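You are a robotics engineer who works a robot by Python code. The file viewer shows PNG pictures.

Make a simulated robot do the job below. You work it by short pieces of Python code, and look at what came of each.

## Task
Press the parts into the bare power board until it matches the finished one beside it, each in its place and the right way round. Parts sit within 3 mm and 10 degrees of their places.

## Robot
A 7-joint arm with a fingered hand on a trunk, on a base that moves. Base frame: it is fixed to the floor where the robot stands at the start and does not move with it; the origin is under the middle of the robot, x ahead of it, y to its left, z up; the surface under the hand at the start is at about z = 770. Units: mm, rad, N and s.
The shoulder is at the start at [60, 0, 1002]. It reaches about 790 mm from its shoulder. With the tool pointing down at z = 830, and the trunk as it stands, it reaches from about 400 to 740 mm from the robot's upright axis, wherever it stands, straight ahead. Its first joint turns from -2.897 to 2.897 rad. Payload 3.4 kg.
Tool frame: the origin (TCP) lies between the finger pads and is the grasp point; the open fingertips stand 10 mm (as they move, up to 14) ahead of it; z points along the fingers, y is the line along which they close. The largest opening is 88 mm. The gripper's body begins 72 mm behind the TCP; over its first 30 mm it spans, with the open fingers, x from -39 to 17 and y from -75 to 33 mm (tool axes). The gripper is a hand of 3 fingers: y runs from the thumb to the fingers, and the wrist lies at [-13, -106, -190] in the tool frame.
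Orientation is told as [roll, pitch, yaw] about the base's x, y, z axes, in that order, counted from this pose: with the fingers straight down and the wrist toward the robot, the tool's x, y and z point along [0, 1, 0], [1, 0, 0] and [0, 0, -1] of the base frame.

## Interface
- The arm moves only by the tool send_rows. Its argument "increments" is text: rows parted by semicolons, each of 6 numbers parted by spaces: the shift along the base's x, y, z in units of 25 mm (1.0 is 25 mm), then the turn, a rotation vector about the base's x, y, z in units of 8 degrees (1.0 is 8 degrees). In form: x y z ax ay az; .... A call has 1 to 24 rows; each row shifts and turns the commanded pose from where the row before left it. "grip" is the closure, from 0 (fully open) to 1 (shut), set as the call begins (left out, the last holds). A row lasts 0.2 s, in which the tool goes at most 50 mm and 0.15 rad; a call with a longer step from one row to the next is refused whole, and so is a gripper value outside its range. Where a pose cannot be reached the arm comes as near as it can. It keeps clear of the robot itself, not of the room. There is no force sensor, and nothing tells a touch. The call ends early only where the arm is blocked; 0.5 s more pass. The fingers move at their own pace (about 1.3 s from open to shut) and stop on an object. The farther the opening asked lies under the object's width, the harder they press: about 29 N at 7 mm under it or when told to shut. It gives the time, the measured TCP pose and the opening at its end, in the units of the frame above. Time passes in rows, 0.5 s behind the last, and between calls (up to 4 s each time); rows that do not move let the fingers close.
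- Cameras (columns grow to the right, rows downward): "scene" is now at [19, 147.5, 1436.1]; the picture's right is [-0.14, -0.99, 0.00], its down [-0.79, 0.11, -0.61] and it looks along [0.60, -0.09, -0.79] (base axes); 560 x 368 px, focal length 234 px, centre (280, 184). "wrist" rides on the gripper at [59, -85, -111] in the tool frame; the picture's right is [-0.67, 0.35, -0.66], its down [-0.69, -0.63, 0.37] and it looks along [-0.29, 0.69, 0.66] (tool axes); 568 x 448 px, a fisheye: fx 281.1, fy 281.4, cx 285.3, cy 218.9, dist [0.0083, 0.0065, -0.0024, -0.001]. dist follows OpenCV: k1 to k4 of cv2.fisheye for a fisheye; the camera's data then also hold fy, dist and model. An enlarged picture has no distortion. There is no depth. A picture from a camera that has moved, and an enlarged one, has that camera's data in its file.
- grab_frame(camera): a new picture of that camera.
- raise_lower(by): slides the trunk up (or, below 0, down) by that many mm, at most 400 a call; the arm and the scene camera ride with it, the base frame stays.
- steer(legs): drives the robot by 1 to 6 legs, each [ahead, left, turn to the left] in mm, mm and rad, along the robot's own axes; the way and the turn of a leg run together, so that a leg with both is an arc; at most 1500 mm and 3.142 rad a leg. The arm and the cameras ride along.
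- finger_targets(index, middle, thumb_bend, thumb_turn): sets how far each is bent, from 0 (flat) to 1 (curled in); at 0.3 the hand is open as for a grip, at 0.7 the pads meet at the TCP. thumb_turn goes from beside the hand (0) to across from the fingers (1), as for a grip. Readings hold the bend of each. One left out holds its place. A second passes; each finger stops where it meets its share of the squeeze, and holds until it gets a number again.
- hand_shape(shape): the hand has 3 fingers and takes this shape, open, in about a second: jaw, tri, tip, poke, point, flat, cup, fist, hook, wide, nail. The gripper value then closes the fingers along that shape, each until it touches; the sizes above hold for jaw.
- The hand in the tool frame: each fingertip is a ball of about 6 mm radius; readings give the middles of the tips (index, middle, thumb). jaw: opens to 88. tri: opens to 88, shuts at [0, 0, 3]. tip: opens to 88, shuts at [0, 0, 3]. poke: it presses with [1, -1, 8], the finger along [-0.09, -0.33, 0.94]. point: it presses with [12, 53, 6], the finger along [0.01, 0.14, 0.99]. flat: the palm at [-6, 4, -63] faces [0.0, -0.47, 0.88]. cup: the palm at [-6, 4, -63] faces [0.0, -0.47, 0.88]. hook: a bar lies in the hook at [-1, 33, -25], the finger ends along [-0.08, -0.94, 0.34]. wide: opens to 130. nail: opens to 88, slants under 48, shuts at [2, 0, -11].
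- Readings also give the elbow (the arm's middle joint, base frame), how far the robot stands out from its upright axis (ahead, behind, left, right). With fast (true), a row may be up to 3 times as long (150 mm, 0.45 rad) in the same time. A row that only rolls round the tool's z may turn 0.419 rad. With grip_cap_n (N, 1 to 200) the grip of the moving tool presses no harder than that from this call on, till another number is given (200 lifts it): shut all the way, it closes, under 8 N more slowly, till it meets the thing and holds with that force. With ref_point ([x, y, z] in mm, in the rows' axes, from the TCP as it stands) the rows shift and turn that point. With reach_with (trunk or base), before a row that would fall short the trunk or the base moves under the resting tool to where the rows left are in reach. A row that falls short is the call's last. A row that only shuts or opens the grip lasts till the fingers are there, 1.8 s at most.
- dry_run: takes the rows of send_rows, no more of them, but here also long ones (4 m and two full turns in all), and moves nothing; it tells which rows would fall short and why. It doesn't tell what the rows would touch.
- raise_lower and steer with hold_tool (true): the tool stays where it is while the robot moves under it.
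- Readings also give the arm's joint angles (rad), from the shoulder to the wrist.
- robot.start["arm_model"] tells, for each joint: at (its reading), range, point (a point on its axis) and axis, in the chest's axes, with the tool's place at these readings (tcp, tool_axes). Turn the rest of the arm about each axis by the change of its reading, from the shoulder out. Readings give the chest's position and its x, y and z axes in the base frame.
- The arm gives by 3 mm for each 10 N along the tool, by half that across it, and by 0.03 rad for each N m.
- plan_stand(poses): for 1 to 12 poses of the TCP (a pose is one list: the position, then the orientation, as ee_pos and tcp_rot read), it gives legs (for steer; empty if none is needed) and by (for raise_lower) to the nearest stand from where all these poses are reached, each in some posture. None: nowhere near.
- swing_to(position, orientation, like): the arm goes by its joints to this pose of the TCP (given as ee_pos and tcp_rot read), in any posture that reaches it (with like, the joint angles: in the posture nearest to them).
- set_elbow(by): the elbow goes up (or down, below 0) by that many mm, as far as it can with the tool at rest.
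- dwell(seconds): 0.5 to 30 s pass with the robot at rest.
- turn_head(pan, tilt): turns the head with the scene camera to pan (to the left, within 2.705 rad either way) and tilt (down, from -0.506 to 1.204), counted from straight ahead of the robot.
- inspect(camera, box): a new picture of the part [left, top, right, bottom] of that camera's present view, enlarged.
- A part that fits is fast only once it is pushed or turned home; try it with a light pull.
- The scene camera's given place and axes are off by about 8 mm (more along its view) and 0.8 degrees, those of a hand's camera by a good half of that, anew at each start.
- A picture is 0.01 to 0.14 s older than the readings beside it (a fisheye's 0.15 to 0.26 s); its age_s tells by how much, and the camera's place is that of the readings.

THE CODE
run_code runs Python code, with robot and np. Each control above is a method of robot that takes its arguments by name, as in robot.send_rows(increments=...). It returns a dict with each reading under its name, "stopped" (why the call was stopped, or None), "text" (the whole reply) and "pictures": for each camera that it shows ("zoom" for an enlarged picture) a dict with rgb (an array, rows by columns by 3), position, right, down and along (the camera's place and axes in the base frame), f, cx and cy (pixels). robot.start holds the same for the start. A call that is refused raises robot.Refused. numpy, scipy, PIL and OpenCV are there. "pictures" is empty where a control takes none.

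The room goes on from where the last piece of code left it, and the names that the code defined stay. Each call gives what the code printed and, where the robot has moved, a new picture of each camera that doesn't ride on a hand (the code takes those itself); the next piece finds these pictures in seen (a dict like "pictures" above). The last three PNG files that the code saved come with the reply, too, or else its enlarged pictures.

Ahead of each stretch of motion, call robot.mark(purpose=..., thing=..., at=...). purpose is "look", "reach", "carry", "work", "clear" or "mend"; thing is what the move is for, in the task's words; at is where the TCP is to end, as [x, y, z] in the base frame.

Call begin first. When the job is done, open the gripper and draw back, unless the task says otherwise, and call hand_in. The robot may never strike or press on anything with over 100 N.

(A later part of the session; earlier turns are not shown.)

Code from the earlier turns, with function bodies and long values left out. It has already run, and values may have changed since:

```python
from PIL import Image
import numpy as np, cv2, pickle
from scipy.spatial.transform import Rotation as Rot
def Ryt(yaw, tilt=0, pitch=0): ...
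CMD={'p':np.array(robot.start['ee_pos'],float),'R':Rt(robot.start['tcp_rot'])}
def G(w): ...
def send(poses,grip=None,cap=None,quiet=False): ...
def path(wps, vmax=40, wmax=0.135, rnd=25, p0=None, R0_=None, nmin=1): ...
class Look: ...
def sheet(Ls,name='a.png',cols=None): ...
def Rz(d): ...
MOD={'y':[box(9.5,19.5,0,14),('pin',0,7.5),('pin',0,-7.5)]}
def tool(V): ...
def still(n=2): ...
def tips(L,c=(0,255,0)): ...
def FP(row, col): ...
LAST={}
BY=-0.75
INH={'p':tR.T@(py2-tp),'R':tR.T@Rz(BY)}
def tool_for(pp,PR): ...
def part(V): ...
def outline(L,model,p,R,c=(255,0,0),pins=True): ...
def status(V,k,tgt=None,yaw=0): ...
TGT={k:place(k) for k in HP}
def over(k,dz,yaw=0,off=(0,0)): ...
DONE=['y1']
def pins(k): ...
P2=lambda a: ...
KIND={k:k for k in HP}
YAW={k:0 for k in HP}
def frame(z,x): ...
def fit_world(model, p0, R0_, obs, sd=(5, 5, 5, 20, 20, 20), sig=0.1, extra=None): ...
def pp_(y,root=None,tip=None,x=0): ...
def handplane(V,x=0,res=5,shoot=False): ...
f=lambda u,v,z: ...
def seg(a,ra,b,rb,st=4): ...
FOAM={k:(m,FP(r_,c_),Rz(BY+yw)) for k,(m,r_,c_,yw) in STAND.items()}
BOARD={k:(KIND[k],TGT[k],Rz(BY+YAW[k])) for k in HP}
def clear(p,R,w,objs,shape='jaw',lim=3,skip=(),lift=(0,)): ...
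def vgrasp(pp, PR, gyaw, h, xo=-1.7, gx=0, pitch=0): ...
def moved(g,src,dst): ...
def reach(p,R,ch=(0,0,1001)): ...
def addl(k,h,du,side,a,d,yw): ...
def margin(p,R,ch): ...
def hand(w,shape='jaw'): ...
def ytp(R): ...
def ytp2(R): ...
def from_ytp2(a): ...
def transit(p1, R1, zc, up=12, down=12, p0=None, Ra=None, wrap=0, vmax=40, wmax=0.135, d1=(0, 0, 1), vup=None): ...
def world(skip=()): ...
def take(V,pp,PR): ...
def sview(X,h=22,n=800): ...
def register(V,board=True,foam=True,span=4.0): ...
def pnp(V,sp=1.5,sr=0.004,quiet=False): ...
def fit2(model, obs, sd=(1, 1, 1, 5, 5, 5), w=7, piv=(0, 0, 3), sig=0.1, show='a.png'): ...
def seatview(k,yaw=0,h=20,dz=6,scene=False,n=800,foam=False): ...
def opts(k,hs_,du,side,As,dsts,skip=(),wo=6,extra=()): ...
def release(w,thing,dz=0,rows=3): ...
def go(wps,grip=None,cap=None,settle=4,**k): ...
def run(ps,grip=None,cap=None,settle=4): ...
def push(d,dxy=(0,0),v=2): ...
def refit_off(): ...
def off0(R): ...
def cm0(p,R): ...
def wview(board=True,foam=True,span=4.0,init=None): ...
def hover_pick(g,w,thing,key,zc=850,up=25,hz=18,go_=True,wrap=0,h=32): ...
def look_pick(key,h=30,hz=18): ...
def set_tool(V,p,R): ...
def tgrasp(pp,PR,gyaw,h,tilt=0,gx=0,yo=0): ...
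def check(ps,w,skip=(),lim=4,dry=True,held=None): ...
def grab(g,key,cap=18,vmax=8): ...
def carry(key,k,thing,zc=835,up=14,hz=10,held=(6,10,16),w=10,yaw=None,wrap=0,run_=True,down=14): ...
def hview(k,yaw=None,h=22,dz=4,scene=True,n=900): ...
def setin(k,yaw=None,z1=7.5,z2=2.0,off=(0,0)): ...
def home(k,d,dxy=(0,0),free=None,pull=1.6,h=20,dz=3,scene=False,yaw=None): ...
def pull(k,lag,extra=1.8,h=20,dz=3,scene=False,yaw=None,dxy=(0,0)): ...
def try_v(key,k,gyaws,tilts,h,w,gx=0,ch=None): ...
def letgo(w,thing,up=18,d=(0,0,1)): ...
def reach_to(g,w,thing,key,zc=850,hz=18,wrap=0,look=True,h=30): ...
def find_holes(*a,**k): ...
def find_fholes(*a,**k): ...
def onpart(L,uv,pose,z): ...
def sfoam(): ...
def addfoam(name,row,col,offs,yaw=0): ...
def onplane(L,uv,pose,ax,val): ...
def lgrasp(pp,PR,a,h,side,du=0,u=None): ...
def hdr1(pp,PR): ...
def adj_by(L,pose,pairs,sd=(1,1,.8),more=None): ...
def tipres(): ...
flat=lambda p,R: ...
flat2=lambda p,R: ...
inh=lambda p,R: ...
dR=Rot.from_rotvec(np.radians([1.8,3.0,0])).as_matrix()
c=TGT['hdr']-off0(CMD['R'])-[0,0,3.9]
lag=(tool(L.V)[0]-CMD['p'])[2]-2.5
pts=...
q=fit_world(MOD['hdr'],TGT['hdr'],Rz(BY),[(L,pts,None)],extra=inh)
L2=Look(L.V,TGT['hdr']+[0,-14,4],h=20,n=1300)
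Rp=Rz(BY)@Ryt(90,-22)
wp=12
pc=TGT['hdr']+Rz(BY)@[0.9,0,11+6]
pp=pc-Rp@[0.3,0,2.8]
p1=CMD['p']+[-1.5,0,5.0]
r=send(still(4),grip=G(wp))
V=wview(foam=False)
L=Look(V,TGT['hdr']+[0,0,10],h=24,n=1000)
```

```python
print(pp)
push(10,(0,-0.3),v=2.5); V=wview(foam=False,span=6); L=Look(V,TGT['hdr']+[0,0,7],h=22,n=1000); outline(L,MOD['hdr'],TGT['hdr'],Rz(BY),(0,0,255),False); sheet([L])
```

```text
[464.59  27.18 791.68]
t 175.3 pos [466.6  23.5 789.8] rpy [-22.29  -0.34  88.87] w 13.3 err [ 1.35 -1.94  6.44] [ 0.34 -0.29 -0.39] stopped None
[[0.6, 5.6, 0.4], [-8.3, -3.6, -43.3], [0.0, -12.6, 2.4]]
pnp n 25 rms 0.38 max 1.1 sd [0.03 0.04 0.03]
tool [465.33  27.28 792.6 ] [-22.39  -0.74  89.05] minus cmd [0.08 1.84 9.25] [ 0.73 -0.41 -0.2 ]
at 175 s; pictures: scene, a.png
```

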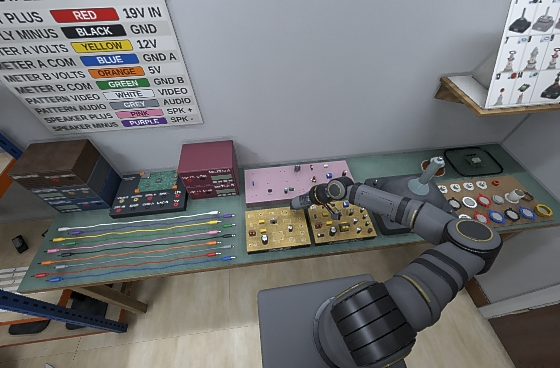

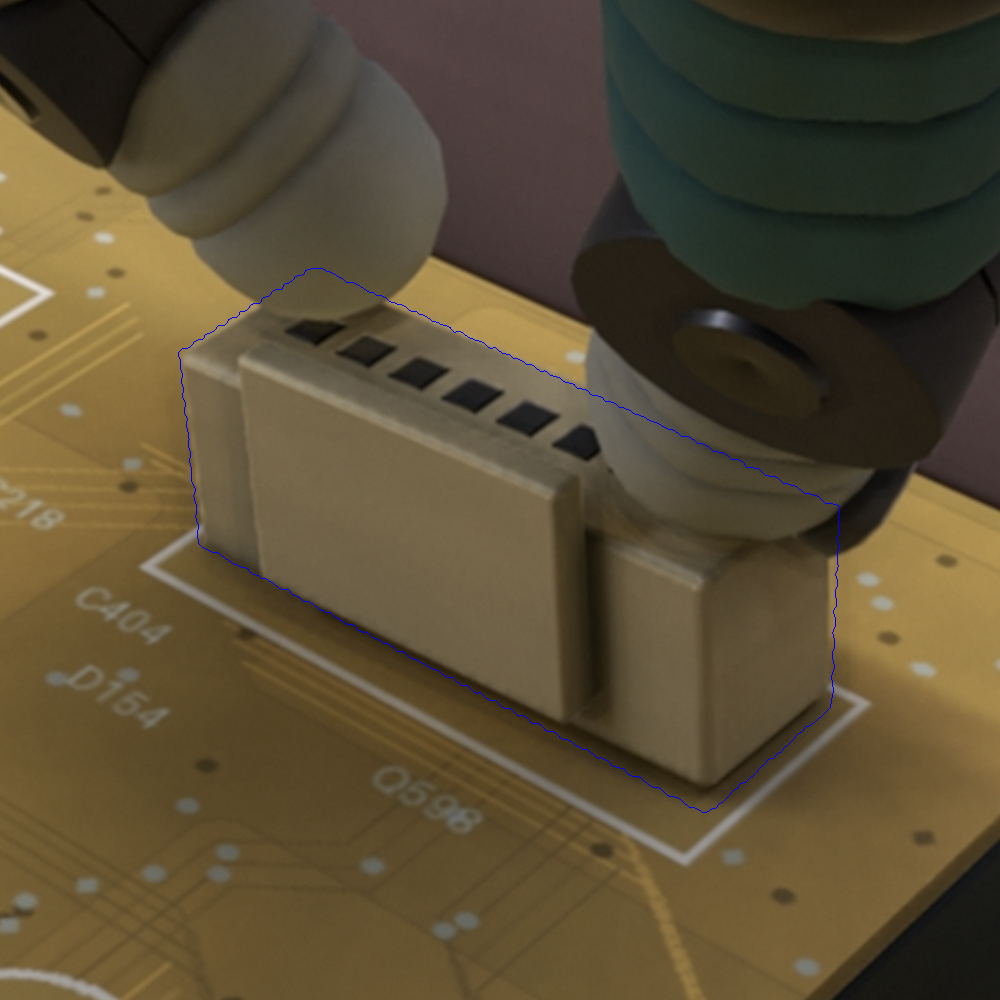

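```python
DONE.append('hdr')
for yw in (0,90):
    FOAM['fuse']=('fuse',FOAM['fuse'][1],Rz(BY+yw)); print('foam yaw',yw)
    try_v('fuse','fuse',[66-yw,75-yw],[0,-20,-30],7,9.5)
FOAM['fuse']=('fuse',FOAM['fuse'][1],Rz(BY))
VS=sfoam(); LS=Look(VS,FOAM['fuse'][1]+[-8,0,5],h=30,n=900); sheet([LS])
V=LAST['V']; print(V.pose()[1])
```

```text
foam yaw 0
66 0 pick [65.  0.  0.] 0 0.77 {'foam': 0.4} | place [65.  0.  0.] 0 0.69 {'board': 0.4}
66 -20 pick [ 65.   0. -20.] 0 0.99 {'foam': 0.4} | place [ 65.   0. -20.] 0 0.46 {'board': 0.3}
66 -30 pick [ 65.   0. -30.] 0 1.01 {'foam': 0.4} | place [ 65.   0. -30.] 0 0.39 {'board': 0.4}
75 0 pick [74.  0.  0.] 0 0.61 {'foam': 0.4} | place [74.  0.  0.] 0 0.76 {'board': 0.4}
75 -20 pick [ 74.  -0. -20.] 0 0.93 {'foam': 0.4} | place [ 74.   0. -20.] 0 0.5 {'board': 0.3}
75 -30 pick [ 74.   0. -30.] 0 1.01 {'foam': 0.4} | place [ 74.   0. -30.] 0 0.41 {'board': 0.4}
foam yaw 90
-24 0 pick [65.  0.  0.] 0 0.77 {'foam': 0.4} | place [-25.   0.   0.] 0 0.61 {'board': 0.4}
-24 -20 pick [ 65.   0. -20.] 0 0.99 {'foam': 0.4} | place [-25.   0. -20.] 0 0.89 {'board': 0.3}
-24 -30 pick [ 65.   0. -30.] 0 1.01 {'foam': 0.4} | place [-25.  -0. -30.] 0 1.01 {'board': 0.4}
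-15 0 pick [74.  0.  0.] 0 0.61 {'foam': 0.4} | place [-16.   0.   0.] 0 0.55 {'board': 0.4}
-15 -20 pick [ 74.   0. -20.] 0 0.93 {'foam': 0.4} | place [-16.   0. -20.] 0 0.8 {'board': 0.3}
-15 -30 pick [ 74.   0. -30.] 0 1.01 {'foam': 0.4} | place [-16.   0. -30.] 0 0.94 {'board': 0.4}
pnp n 49 rms 0.21 max 1.0 sd [0.64 0.6  0.25]
[374.47 -51.37 869.64]
at 175 s; pictures: a.png
```

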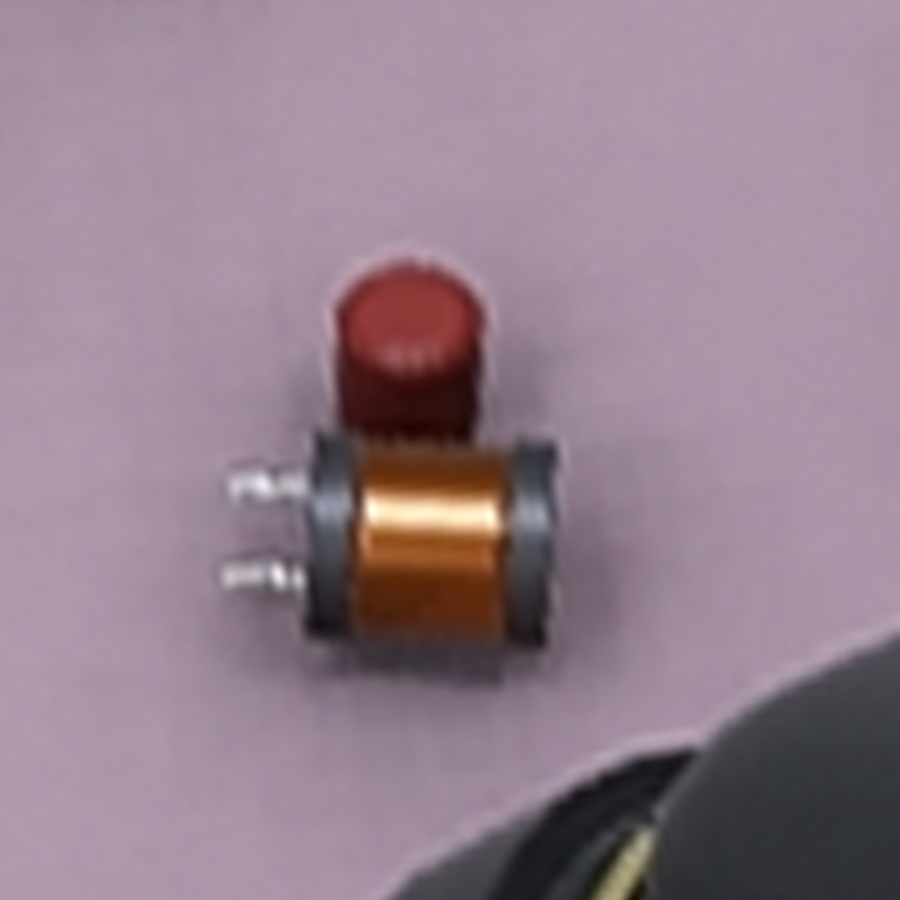

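```python
e=CMD['p']+[0,0,14]; robot.mark(purpose='clear',thing='cream header',at=list(e)); send(path([(e,CMD['R'])],vmax=8),quiet=True)
g=tgrasp(*FOAM['fuse'][1:],67,7.6,-22)
L=reach_to(g,19,'red fuse','fuse',zc=835,hz=16,h=26)
```

```text
at grasp {'foam': 1.0}
8 rows; near: {}
every row is in reach
t 178.9 pos [603.2 -72.6 800.9] rpy [-21.94  -0.06  66.46] w 16.6 err [ 2.04 -1.89  0.53] [0.07 0.03 0.21] stopped None
pnp n 29 rms 0.40 max 1.1 sd [0.03 0.03 0.03]
tool [601.55 -70.19 803.5 ] [-21.82  -0.04  66.6 ] minus cmd [0.39 0.52 3.13] [0.11 0.15 0.35]
at 179 s; pictures: scene, a.png
```

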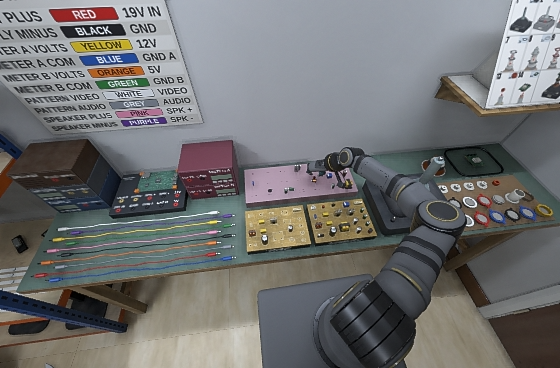

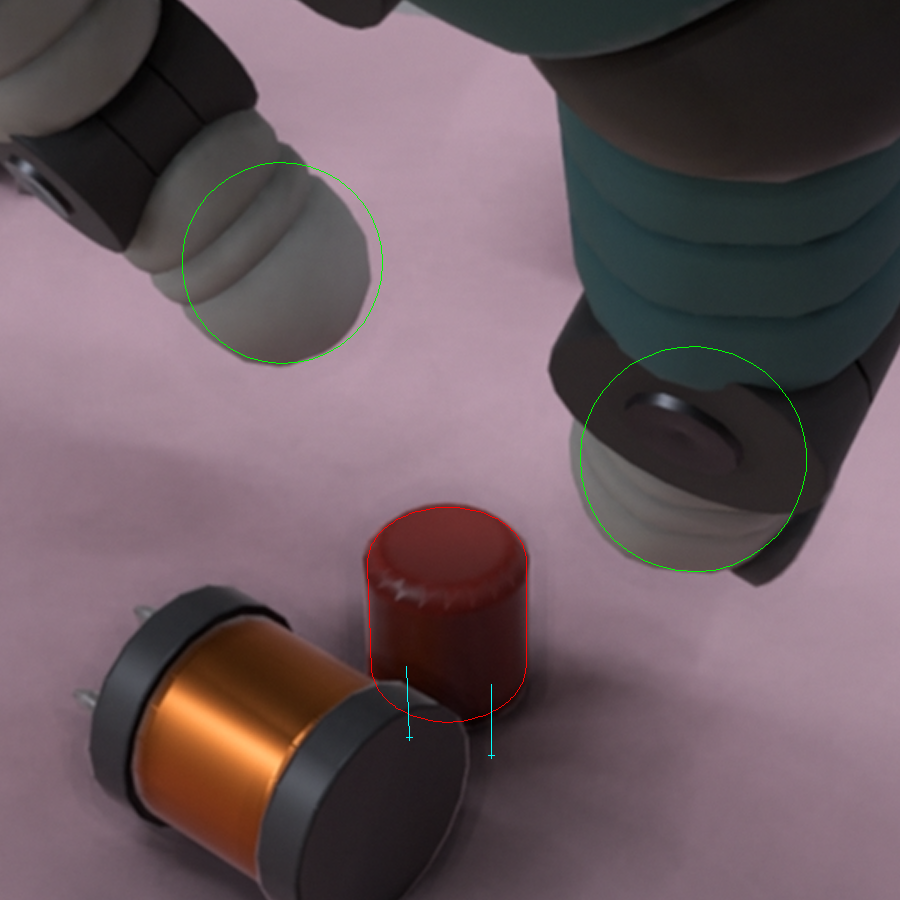

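```python
MOD['fuse'][0]=('cyl',5,0,10,0,0,1.2)
Lg=grab(g,'fuse',cap=17,vmax=7)
```

```text
t 180.1 pos [602.8 -71.1 786. ] rpy [-21.83   0.17  66.  ] w 17.0 err [ 2.75 -1.23  1.94] [0.02 0.38 0.1 ] stopped None
t 182.2 pos [602.7 -71.3 786.1] rpy [-21.83   0.06  66.  ] w 2.5 err [ 2.65 -1.43  2.04] [0.12 0.33 0.1 ] stopped None
[[0.7, 8.2, 4.4], [-7.3, -1.6, -47.8], [-0.6, -7.7, 1.7]] [0.67, 1.0, 0.68, 1.0]
pnp n 25 rms 0.57 max 1.7 sd [0.03 0.03 0.04]
tool [600.29 -68.7  787.78] [-21.86  -0.09  66.09] minus cmd [0.24 1.17 3.72] [0.24 0.24 0.19]
in hand [ 2.97 -0.55 10.54]
at 182 s; pictures: scene, c.png
```

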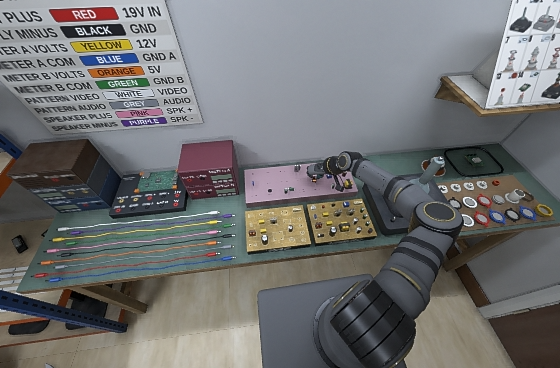

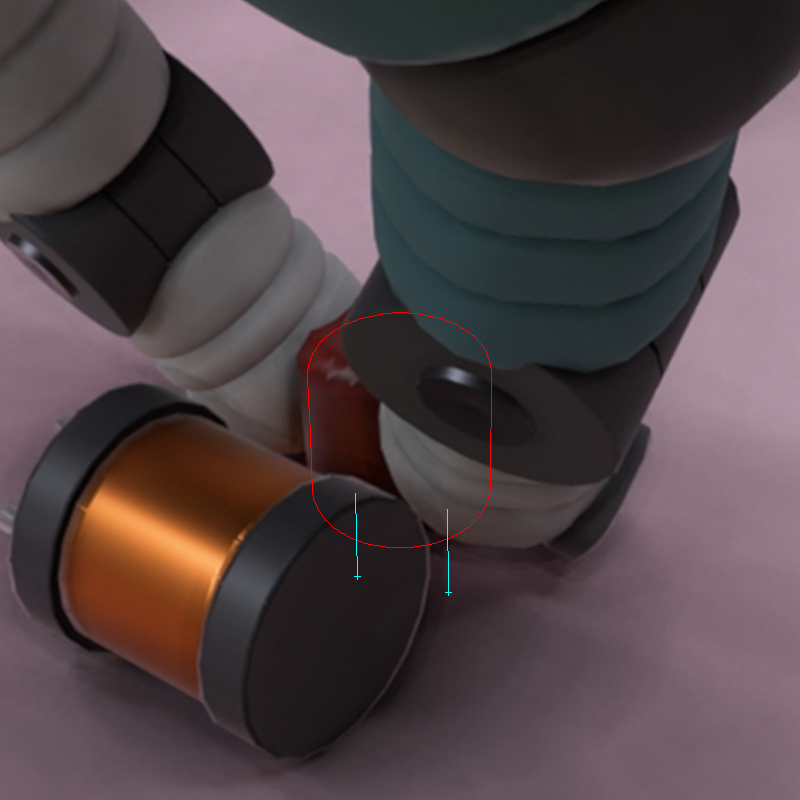

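```python
e=CMD['p']+[0.8,0,20]; robot.mark(purpose='carry',thing='red fuse',at=list(tool_for(TGT['fuse'],Rz(BY))[0]))
r=go([(CMD['p']+[0,0,9],CMD['R']),(e,CMD['R'])],vmax=5,rnd=3); print(r['fingertips'])
V=wview(); pp,PR=part(V); L=Look(V,pp+[0,0,-5],h=26,n=1000); outline(L,MOD['fuse'],pp,PR); outline(L,MOD['drum'],*FOAM['drumL'][1:]); sheet([L])
```

```text
t 184.3 pos [602.2 -69.9 804.9] rpy [-21.83   0.17  66.  ] w 2.7 err [ 1.35 -0.03  0.84] [0.02 0.38 0.1 ] stopped None
[[0.7, 8.2, 4.4], [-6.8, -1.3, -48.9], [0.0, -9.1, 3.1]]
pnp n 29 rms 0.36 max 1.2 sd [0.03 0.03 0.03]
tool [601.13 -68.39 806.52] [-21.85  -0.05  66.08] minus cmd [0.27 1.48 2.46] [0.21 0.27 0.18]
at 184 s; pictures: scene, a.png
```

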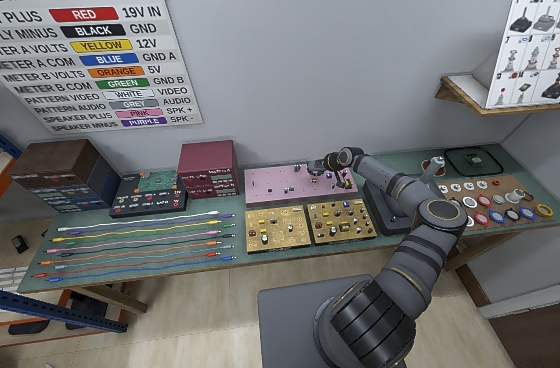

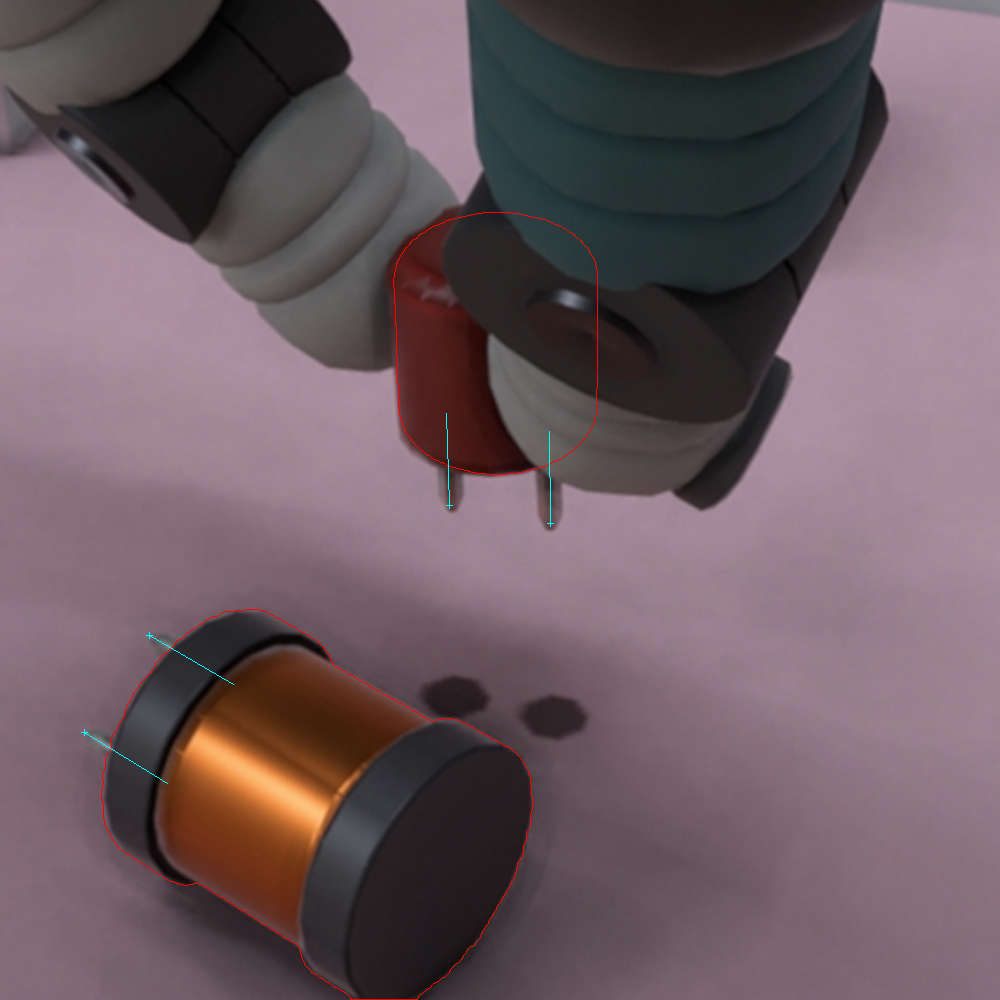

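```python
print(FP(1,4)); addfoam('fu',1,4,[(0,2.75),(0,-2.75)])
if carry('fuse','fuse','red fuse',held=(5,5,10),w=5,up=3,zc=835,hz=10,down=14): L,LS=hview('fuse',h=20,dz=1,scene=True)
```

```text
[601.15 -69.66 776.89]
seat [465.4  161.22 782.87] [ 66.09  -0.09 -21.86] {'board': 1.5}
12 rows; near: {}
every row is in reach
t 187.6 pos [466.6 159.7 790.4] rpy [-21.66  -0.06  66.06] w 4.4 err [ 0.48 -0.16  0.36] [ 0.05  0.2  -0.03] stopped None
[[0.7, 8.2, 4.4], [-6.8, -1.3, -48.9], [1.8, -9.7, 2.9]]
pnp n 20 rms 0.51 max 1.6 sd [0.03 0.03 0.02]
tool [464.61 161.88 792.32] [-21.63  -0.16  66.12] minus cmd [-1.51  2.01  2.28] [0.16 0.18 0.03]
part-target [-0.82  0.69  9.45] tips [-0.84  0.71  3.45] rot [0.16 0.18 0.03]
pnp n 20 rms 0.10 max 0.4 sd [1.51 1.57 0.42]
at 188 s; pictures: scene, a.png
```

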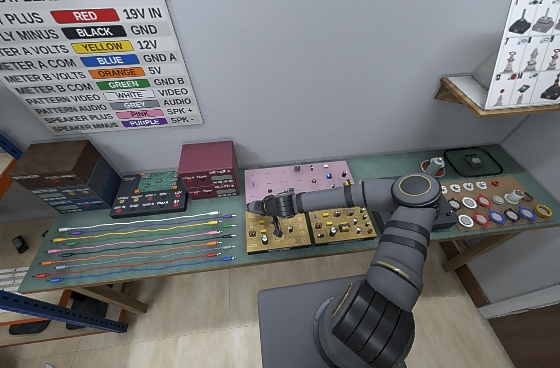

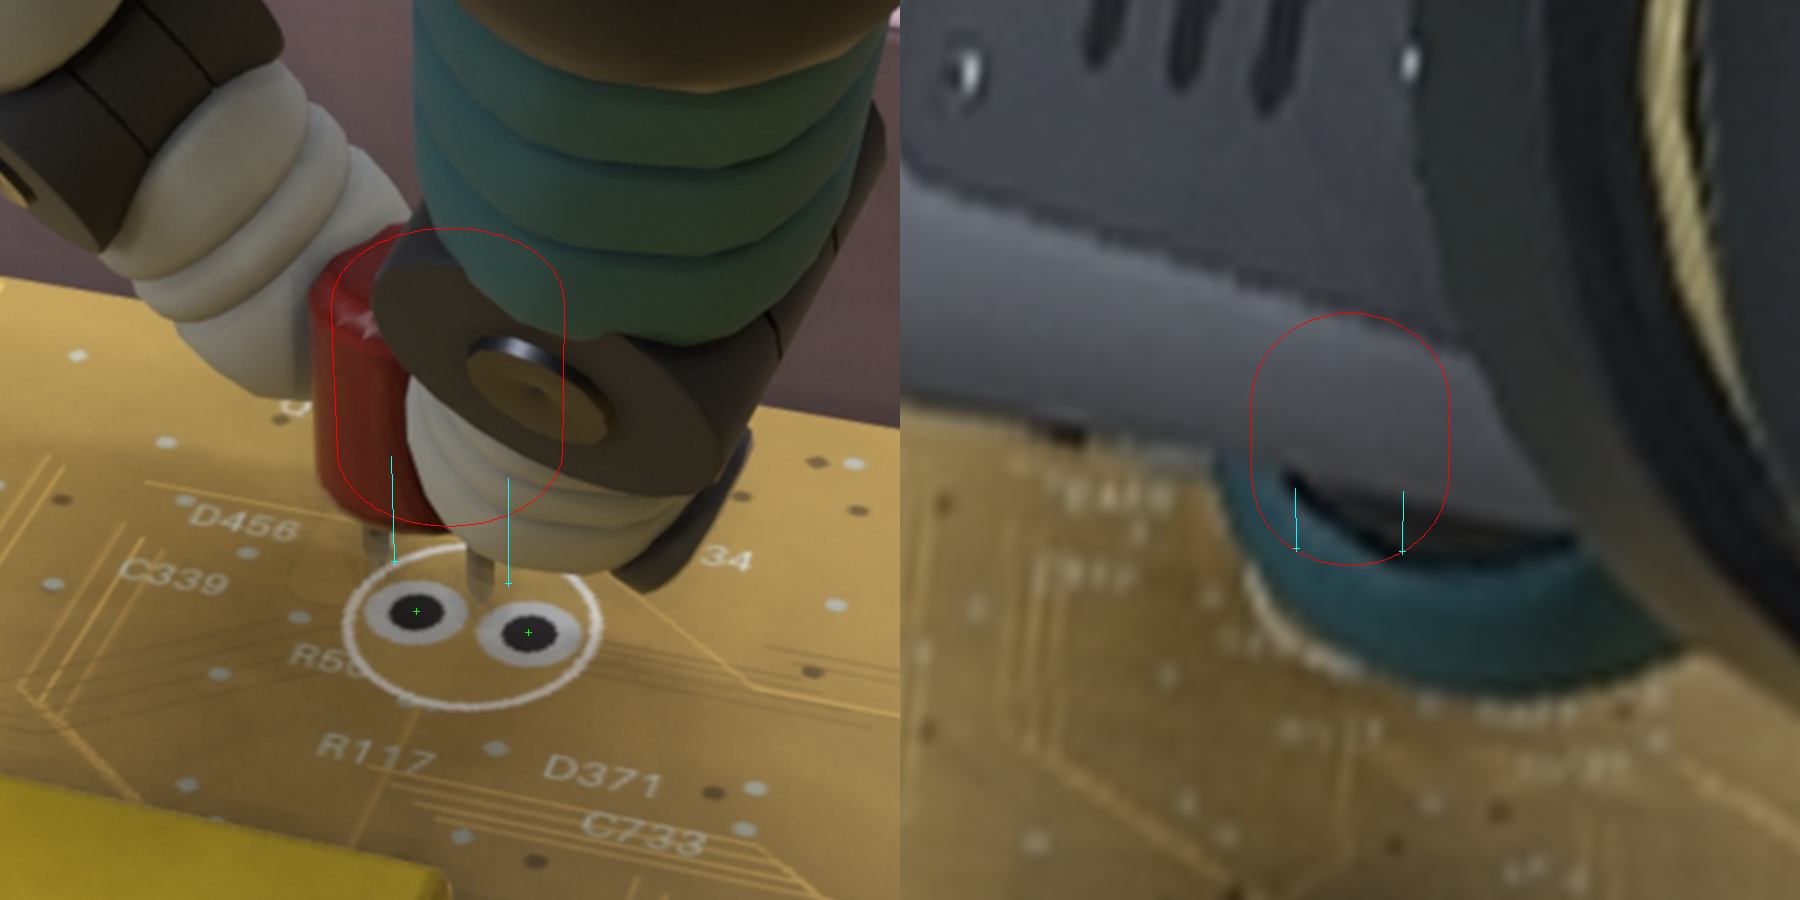

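```python
L2=Look(L.V,part(L.V)[0]+[0,0,1],h=12,n=1000); L2.im=Image.fromarray(np.clip(255*(np.array(L2.im)/255.)**0.75,0,255).astype(np.uint8)); L2.im.save('b.png')
```

```text
at 188 s; pictures: b.png
```

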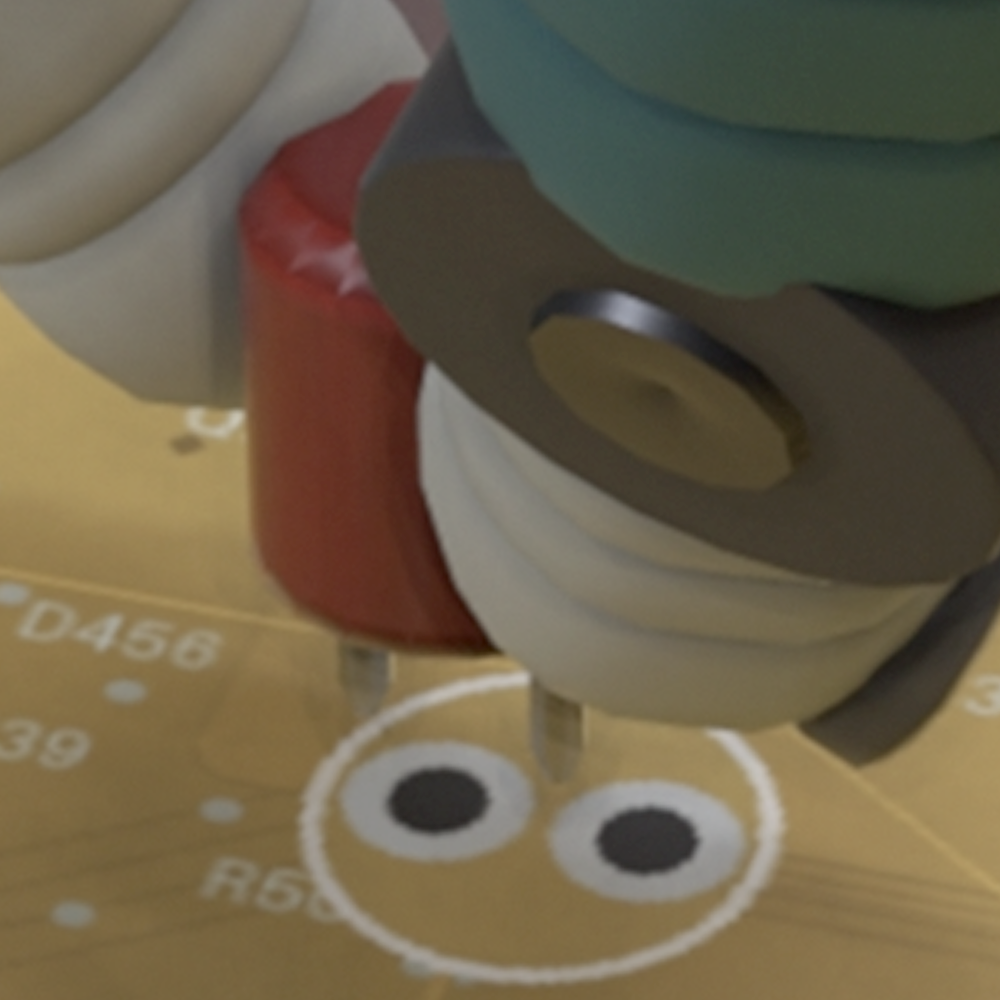

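```python
def refit(L,k,pts,polys,sd=(1,1,0.5,3,3,15),yaw=None,show=True):
    m=MOD[KIND[k]]; q=fit_world(m,*part(L.V),[(L,pts,polys)],sd=sd); take(L.V,*q); status(L.V,k,yaw=YAW[k] if yaw is None else yaw)
    if show: L.reset(); outline(L,m,*q); sheet([L])
    return q
q=refit(L2,'fuse',pp_(2.75,tip=(368,722))+pp_(-2.75,tip=(559,784)),[[(244,260),(252,540)],[(275,590),(330,630),(400,648),(480,655)],[(255,185),(300,135),(375,90)]])
```

```text
p [464.64 161.74 781.3 ] z [0.05 0.01 1.  ] y [ 0.22  0.97 -0.02] rms 0.53 sd [0.47 0.17 0.39 0.54 0.75 1.33]
in hand [ 3.99 -0.14 10.27]
part-target [-1.62  1.49  9.33] tips [-1.91  1.42  3.33] rot [ -0.93   2.7  -12.23]
at 188 s; pictures: a.png
```

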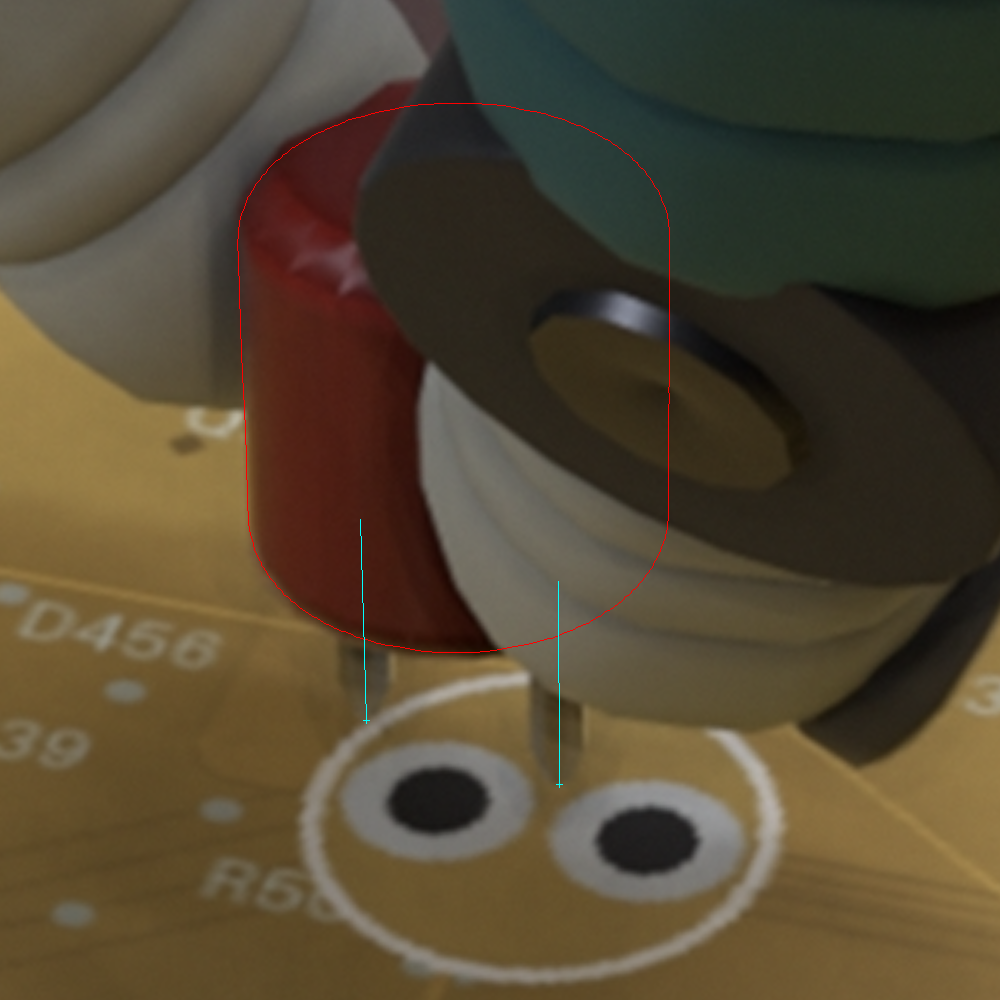

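```python
go([over('fuse',7.8)],vmax=3,wmax=0.07); L,LS=hview('fuse',h=12,dz=1,scene=False,n=1000)
```

```text
t 189.5 pos [468.4 157.2 788.3] rpy [-23.95  -1.78  78.44] w 4.4 err [ 1.19 -0.93 -0.2 ] [0.06 0.16 0.07] stopped None
pnp n 17 rms 0.67 max 1.9 sd [0.04 0.03 0.02]
tool [466.04 159.23 790.85] [-23.98  -1.99  78.53] minus cmd [-1.17  1.1   2.35] [0.27 0.09 0.17]
part-target [ 0.35 -0.89  7.87] tips [ 0.36 -0.88  1.87] rot [ 0.11 -0.08  0.14]
at 190 s; pictures: scene, a.png
```

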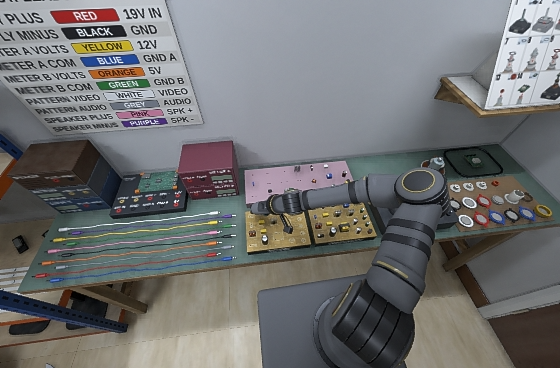

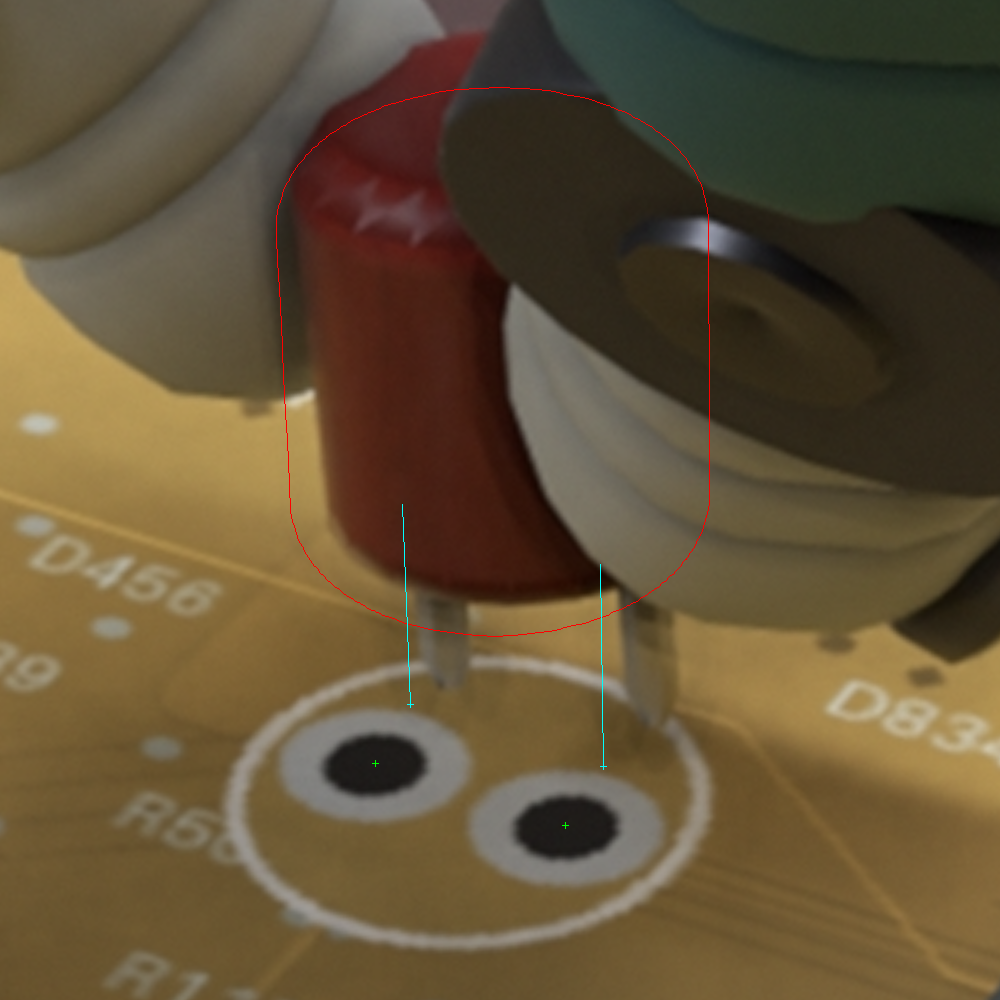

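```python
prev=(INH['p'].copy(),INH['R'].copy()); print(LAST['V'].tips)
q=refit(L,'fuse',pp_(2.75,tip=(447,692))+pp_(-2.75,tip=(655,728)),[[(300,230),(326,490)],[(350,555),(420,592),(500,604),(600,593)]],sd=(1,1,0.5,4,4,15))
def blend(a,b,t):
    return a[0]+t*(b[0]-a[0]), Rot.from_rotvec(t*Rot.from_matrix(b[1]@a[1].T).as_rotvec()).as_matrix()@a[1]
cur=(INH['p'].copy(),INH['R'].copy())
INH['p'],INH['R']=blend(cur,prev,0.35); status(L.V,'fuse')
```

```text
[[  0.7   8.2   4.4]
 [ -6.8  -1.3 -48.9]
 [ -0.2  -8.6   2.5]]
p [467.63 159.01 780.13] z [-0.01  0.04  1.  ] y [-0.13  0.99 -0.05] rms 0.33 sd [0.47 0.28 0.39 0.44 0.53 1.42]
in hand [ 2.89 -0.28 10.44]
part-target [ 1.37 -1.25  8.16] tips [ 1.45 -1.52  2.16] rot [-2.62 -0.56  8.32]
part-target [ 1.01 -1.12  8.06] tips [ 1.06 -1.29  2.06] rot [-1.67 -0.39  5.46]
at 190 s; pictures: a.png
```

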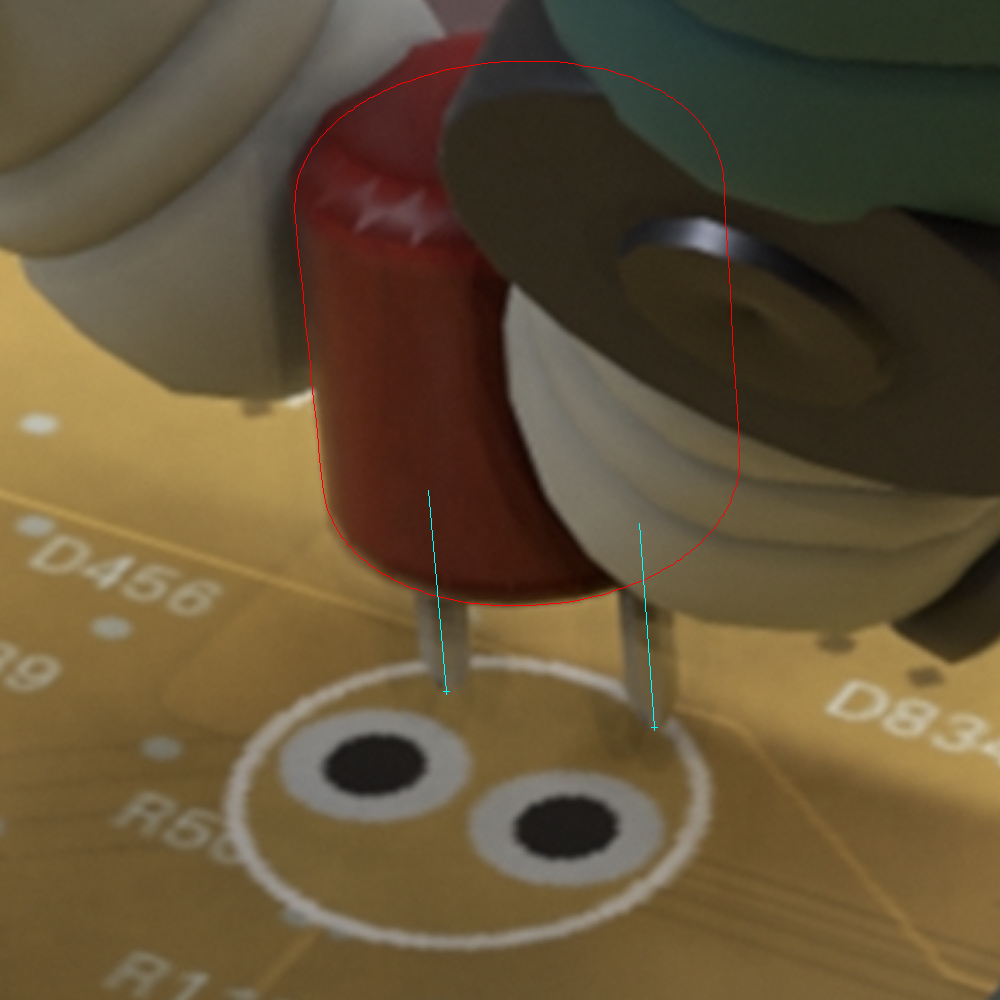

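```python
robot.mark(purpose='work',thing='red fuse',at=list(tool_for(TGT['fuse'],Rz(BY))[0]))
setin('fuse',z1=7.2,z2=3.5,off=(0,-0.15)); L=seatview('fuse',dz=-1,h=13,n=1000)
```

```text
t 191.6 pos [467.8 158.3 784.3] rpy [-23.26  -3.27  72.71] w 4.7 err [ 1.52 -0.6   0.35] [ 0.01  0.09 -0.16] stopped None
[[0.7, 8.2, 4.4], [-6.8, -1.3, -48.9], [-0.2, -8.6, 2.5]]
pnp n 16 rms 0.85 max 3.3 sd [0.04 0.02 0.02]
tool [465.38 160.75 786.89] [-23.19  -3.46  72.94] minus cmd [-0.89  1.84  2.94] [0.22 0.1  0.07]
part-target [0.28 0.58 4.09] tips [ 0.28  0.58 -1.91] rot [-0.04  0.01 -0.1 ]
at 192 s; pictures: scene, a.png
```

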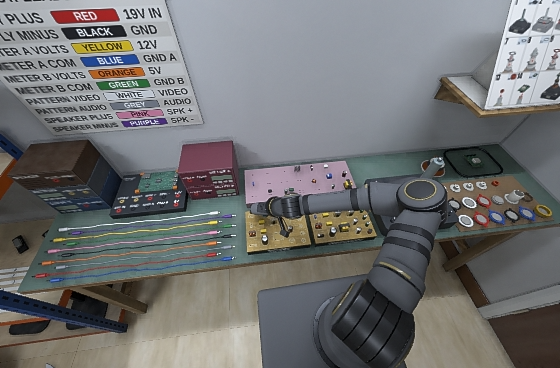

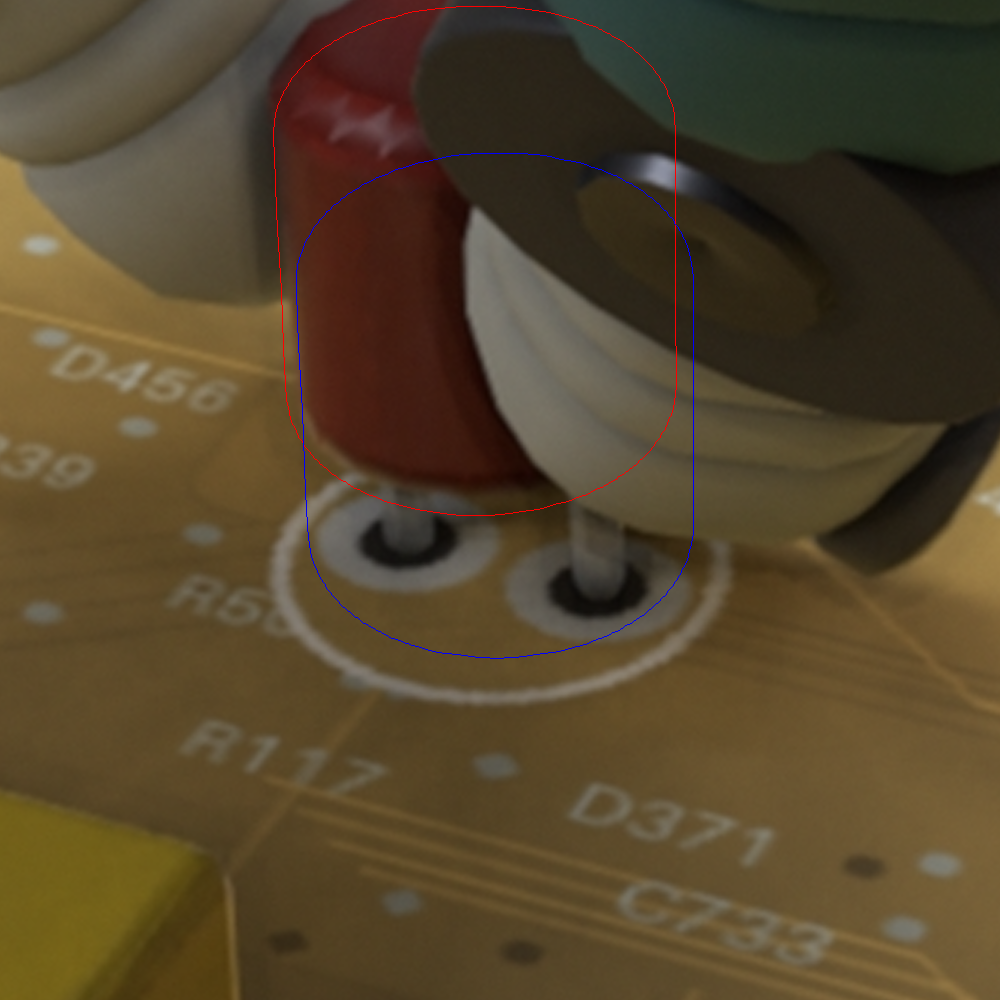

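```python
L,lag=home('fuse',8.3,(0,-0.2),free=2.5,dz=0,h=14)
```

```text
t 193.7 pos [466.1 159.6 780.1] rpy [-23.32  -3.5   72.99] w 3.1 err [-0.18  0.9   4.45] [ 0.22 -0.03  0.12] stopped None
[[0.7, 8.2, 4.4], [-6.8, -1.3, -48.9], [-2.3, -7.6, 1.7]]
pnp n 15 rms 0.75 max 2.9 sd [0.04 0.02 0.01]
tool [463.96 161.65 782.12] [-23.29  -3.66  73.15] minus cmd [-2.32  2.95  6.47] [ 0.38 -0.06  0.28]
part-target [-1.12  1.52 -0.68] tips [-1.1   1.53 -6.68] rot [ 0.12 -0.15  0.11]
lag 3.966228221526876
at 194 s; pictures: scene, a.png
```

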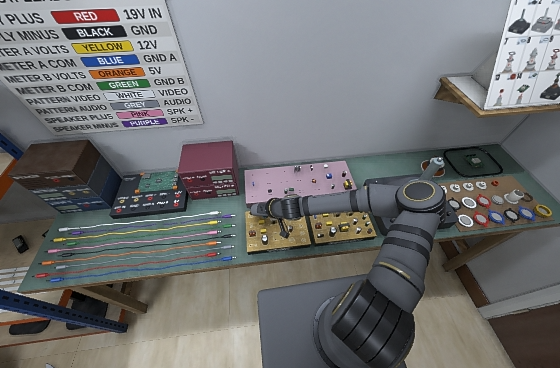

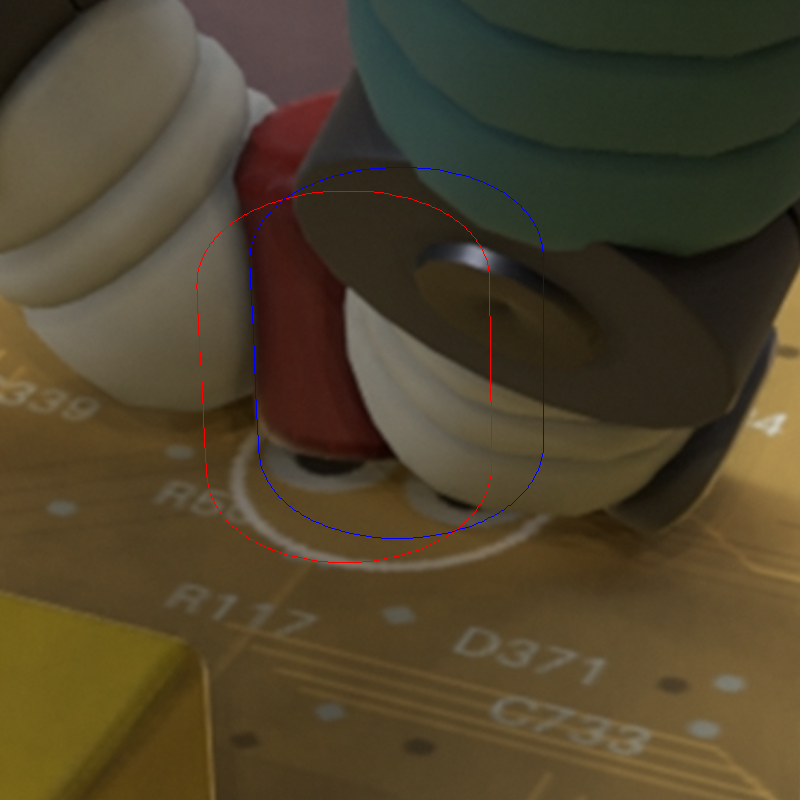

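```python
def to_top(k,ztop,thing,Rp,wo,wp=0,off=(0,0),gap=3.5,unload=3.5,h=18):
    pc=TGT[k]+Rz(BY)@[off[0],off[1],ztop+6]; pp=pc-Rp@[0.3,0,2.8]
    print('press pose',pp,clear(pp,Rp,wp,world(),'tip',2.5))
    robot.mark(purpose='work',thing=thing+' (finishing press on its top)',at=list(pp))
    p1=CMD['p']+[0,0,unload]
    send([(p1,CMD['R'])],quiet=True)
    send(still(3)+path([cm0(pp+[0,0,gap],Rp)],vmax=5,wmax=0.07),grip=G(wo),quiet=True)
    r=send(still(4),grip=G(wp),cap=6); print(r['fingertips'])
    V=wview(foam=False); L=Look(V,TGT[k]+[0,0,ztop*0.7],h=h,n=1000); tips(L); outline(L,MOD[KIND[k]],TGT[k],Rz(BY+YAW[k]),(0,0,255),False); sheet([L]); return L,pp
L,pp=to_top('fuse',10,'red fuse',Rz(BY)@Ryt(72,-15),19,wp=0,gap=7.5,unload=3)
```

```text
press pose [465.85 160.4  790.76] {}
t 199.3 pos [468.1 158.1 795.9] rpy [-14.9   -0.06  71.1 ] w 0.2 err [ 1.58 -0.93  0.44] [ 0.09  0.08 -0.15] stopped None
[[2.5, 2.2, 3.0], [-7.6, -3.5, -46.1], [0.7, -6.9, 2.0]]
pnp n 18 rms 0.39 max 1.2 sd [0.05 0.04 0.02]
tool [465.56 160.87 798.15] [-14.89  -0.24  71.2 ] minus cmd [-0.95  1.84  2.69] [ 0.26  0.03 -0.05]
at 200 s; pictures: scene, a.png
```

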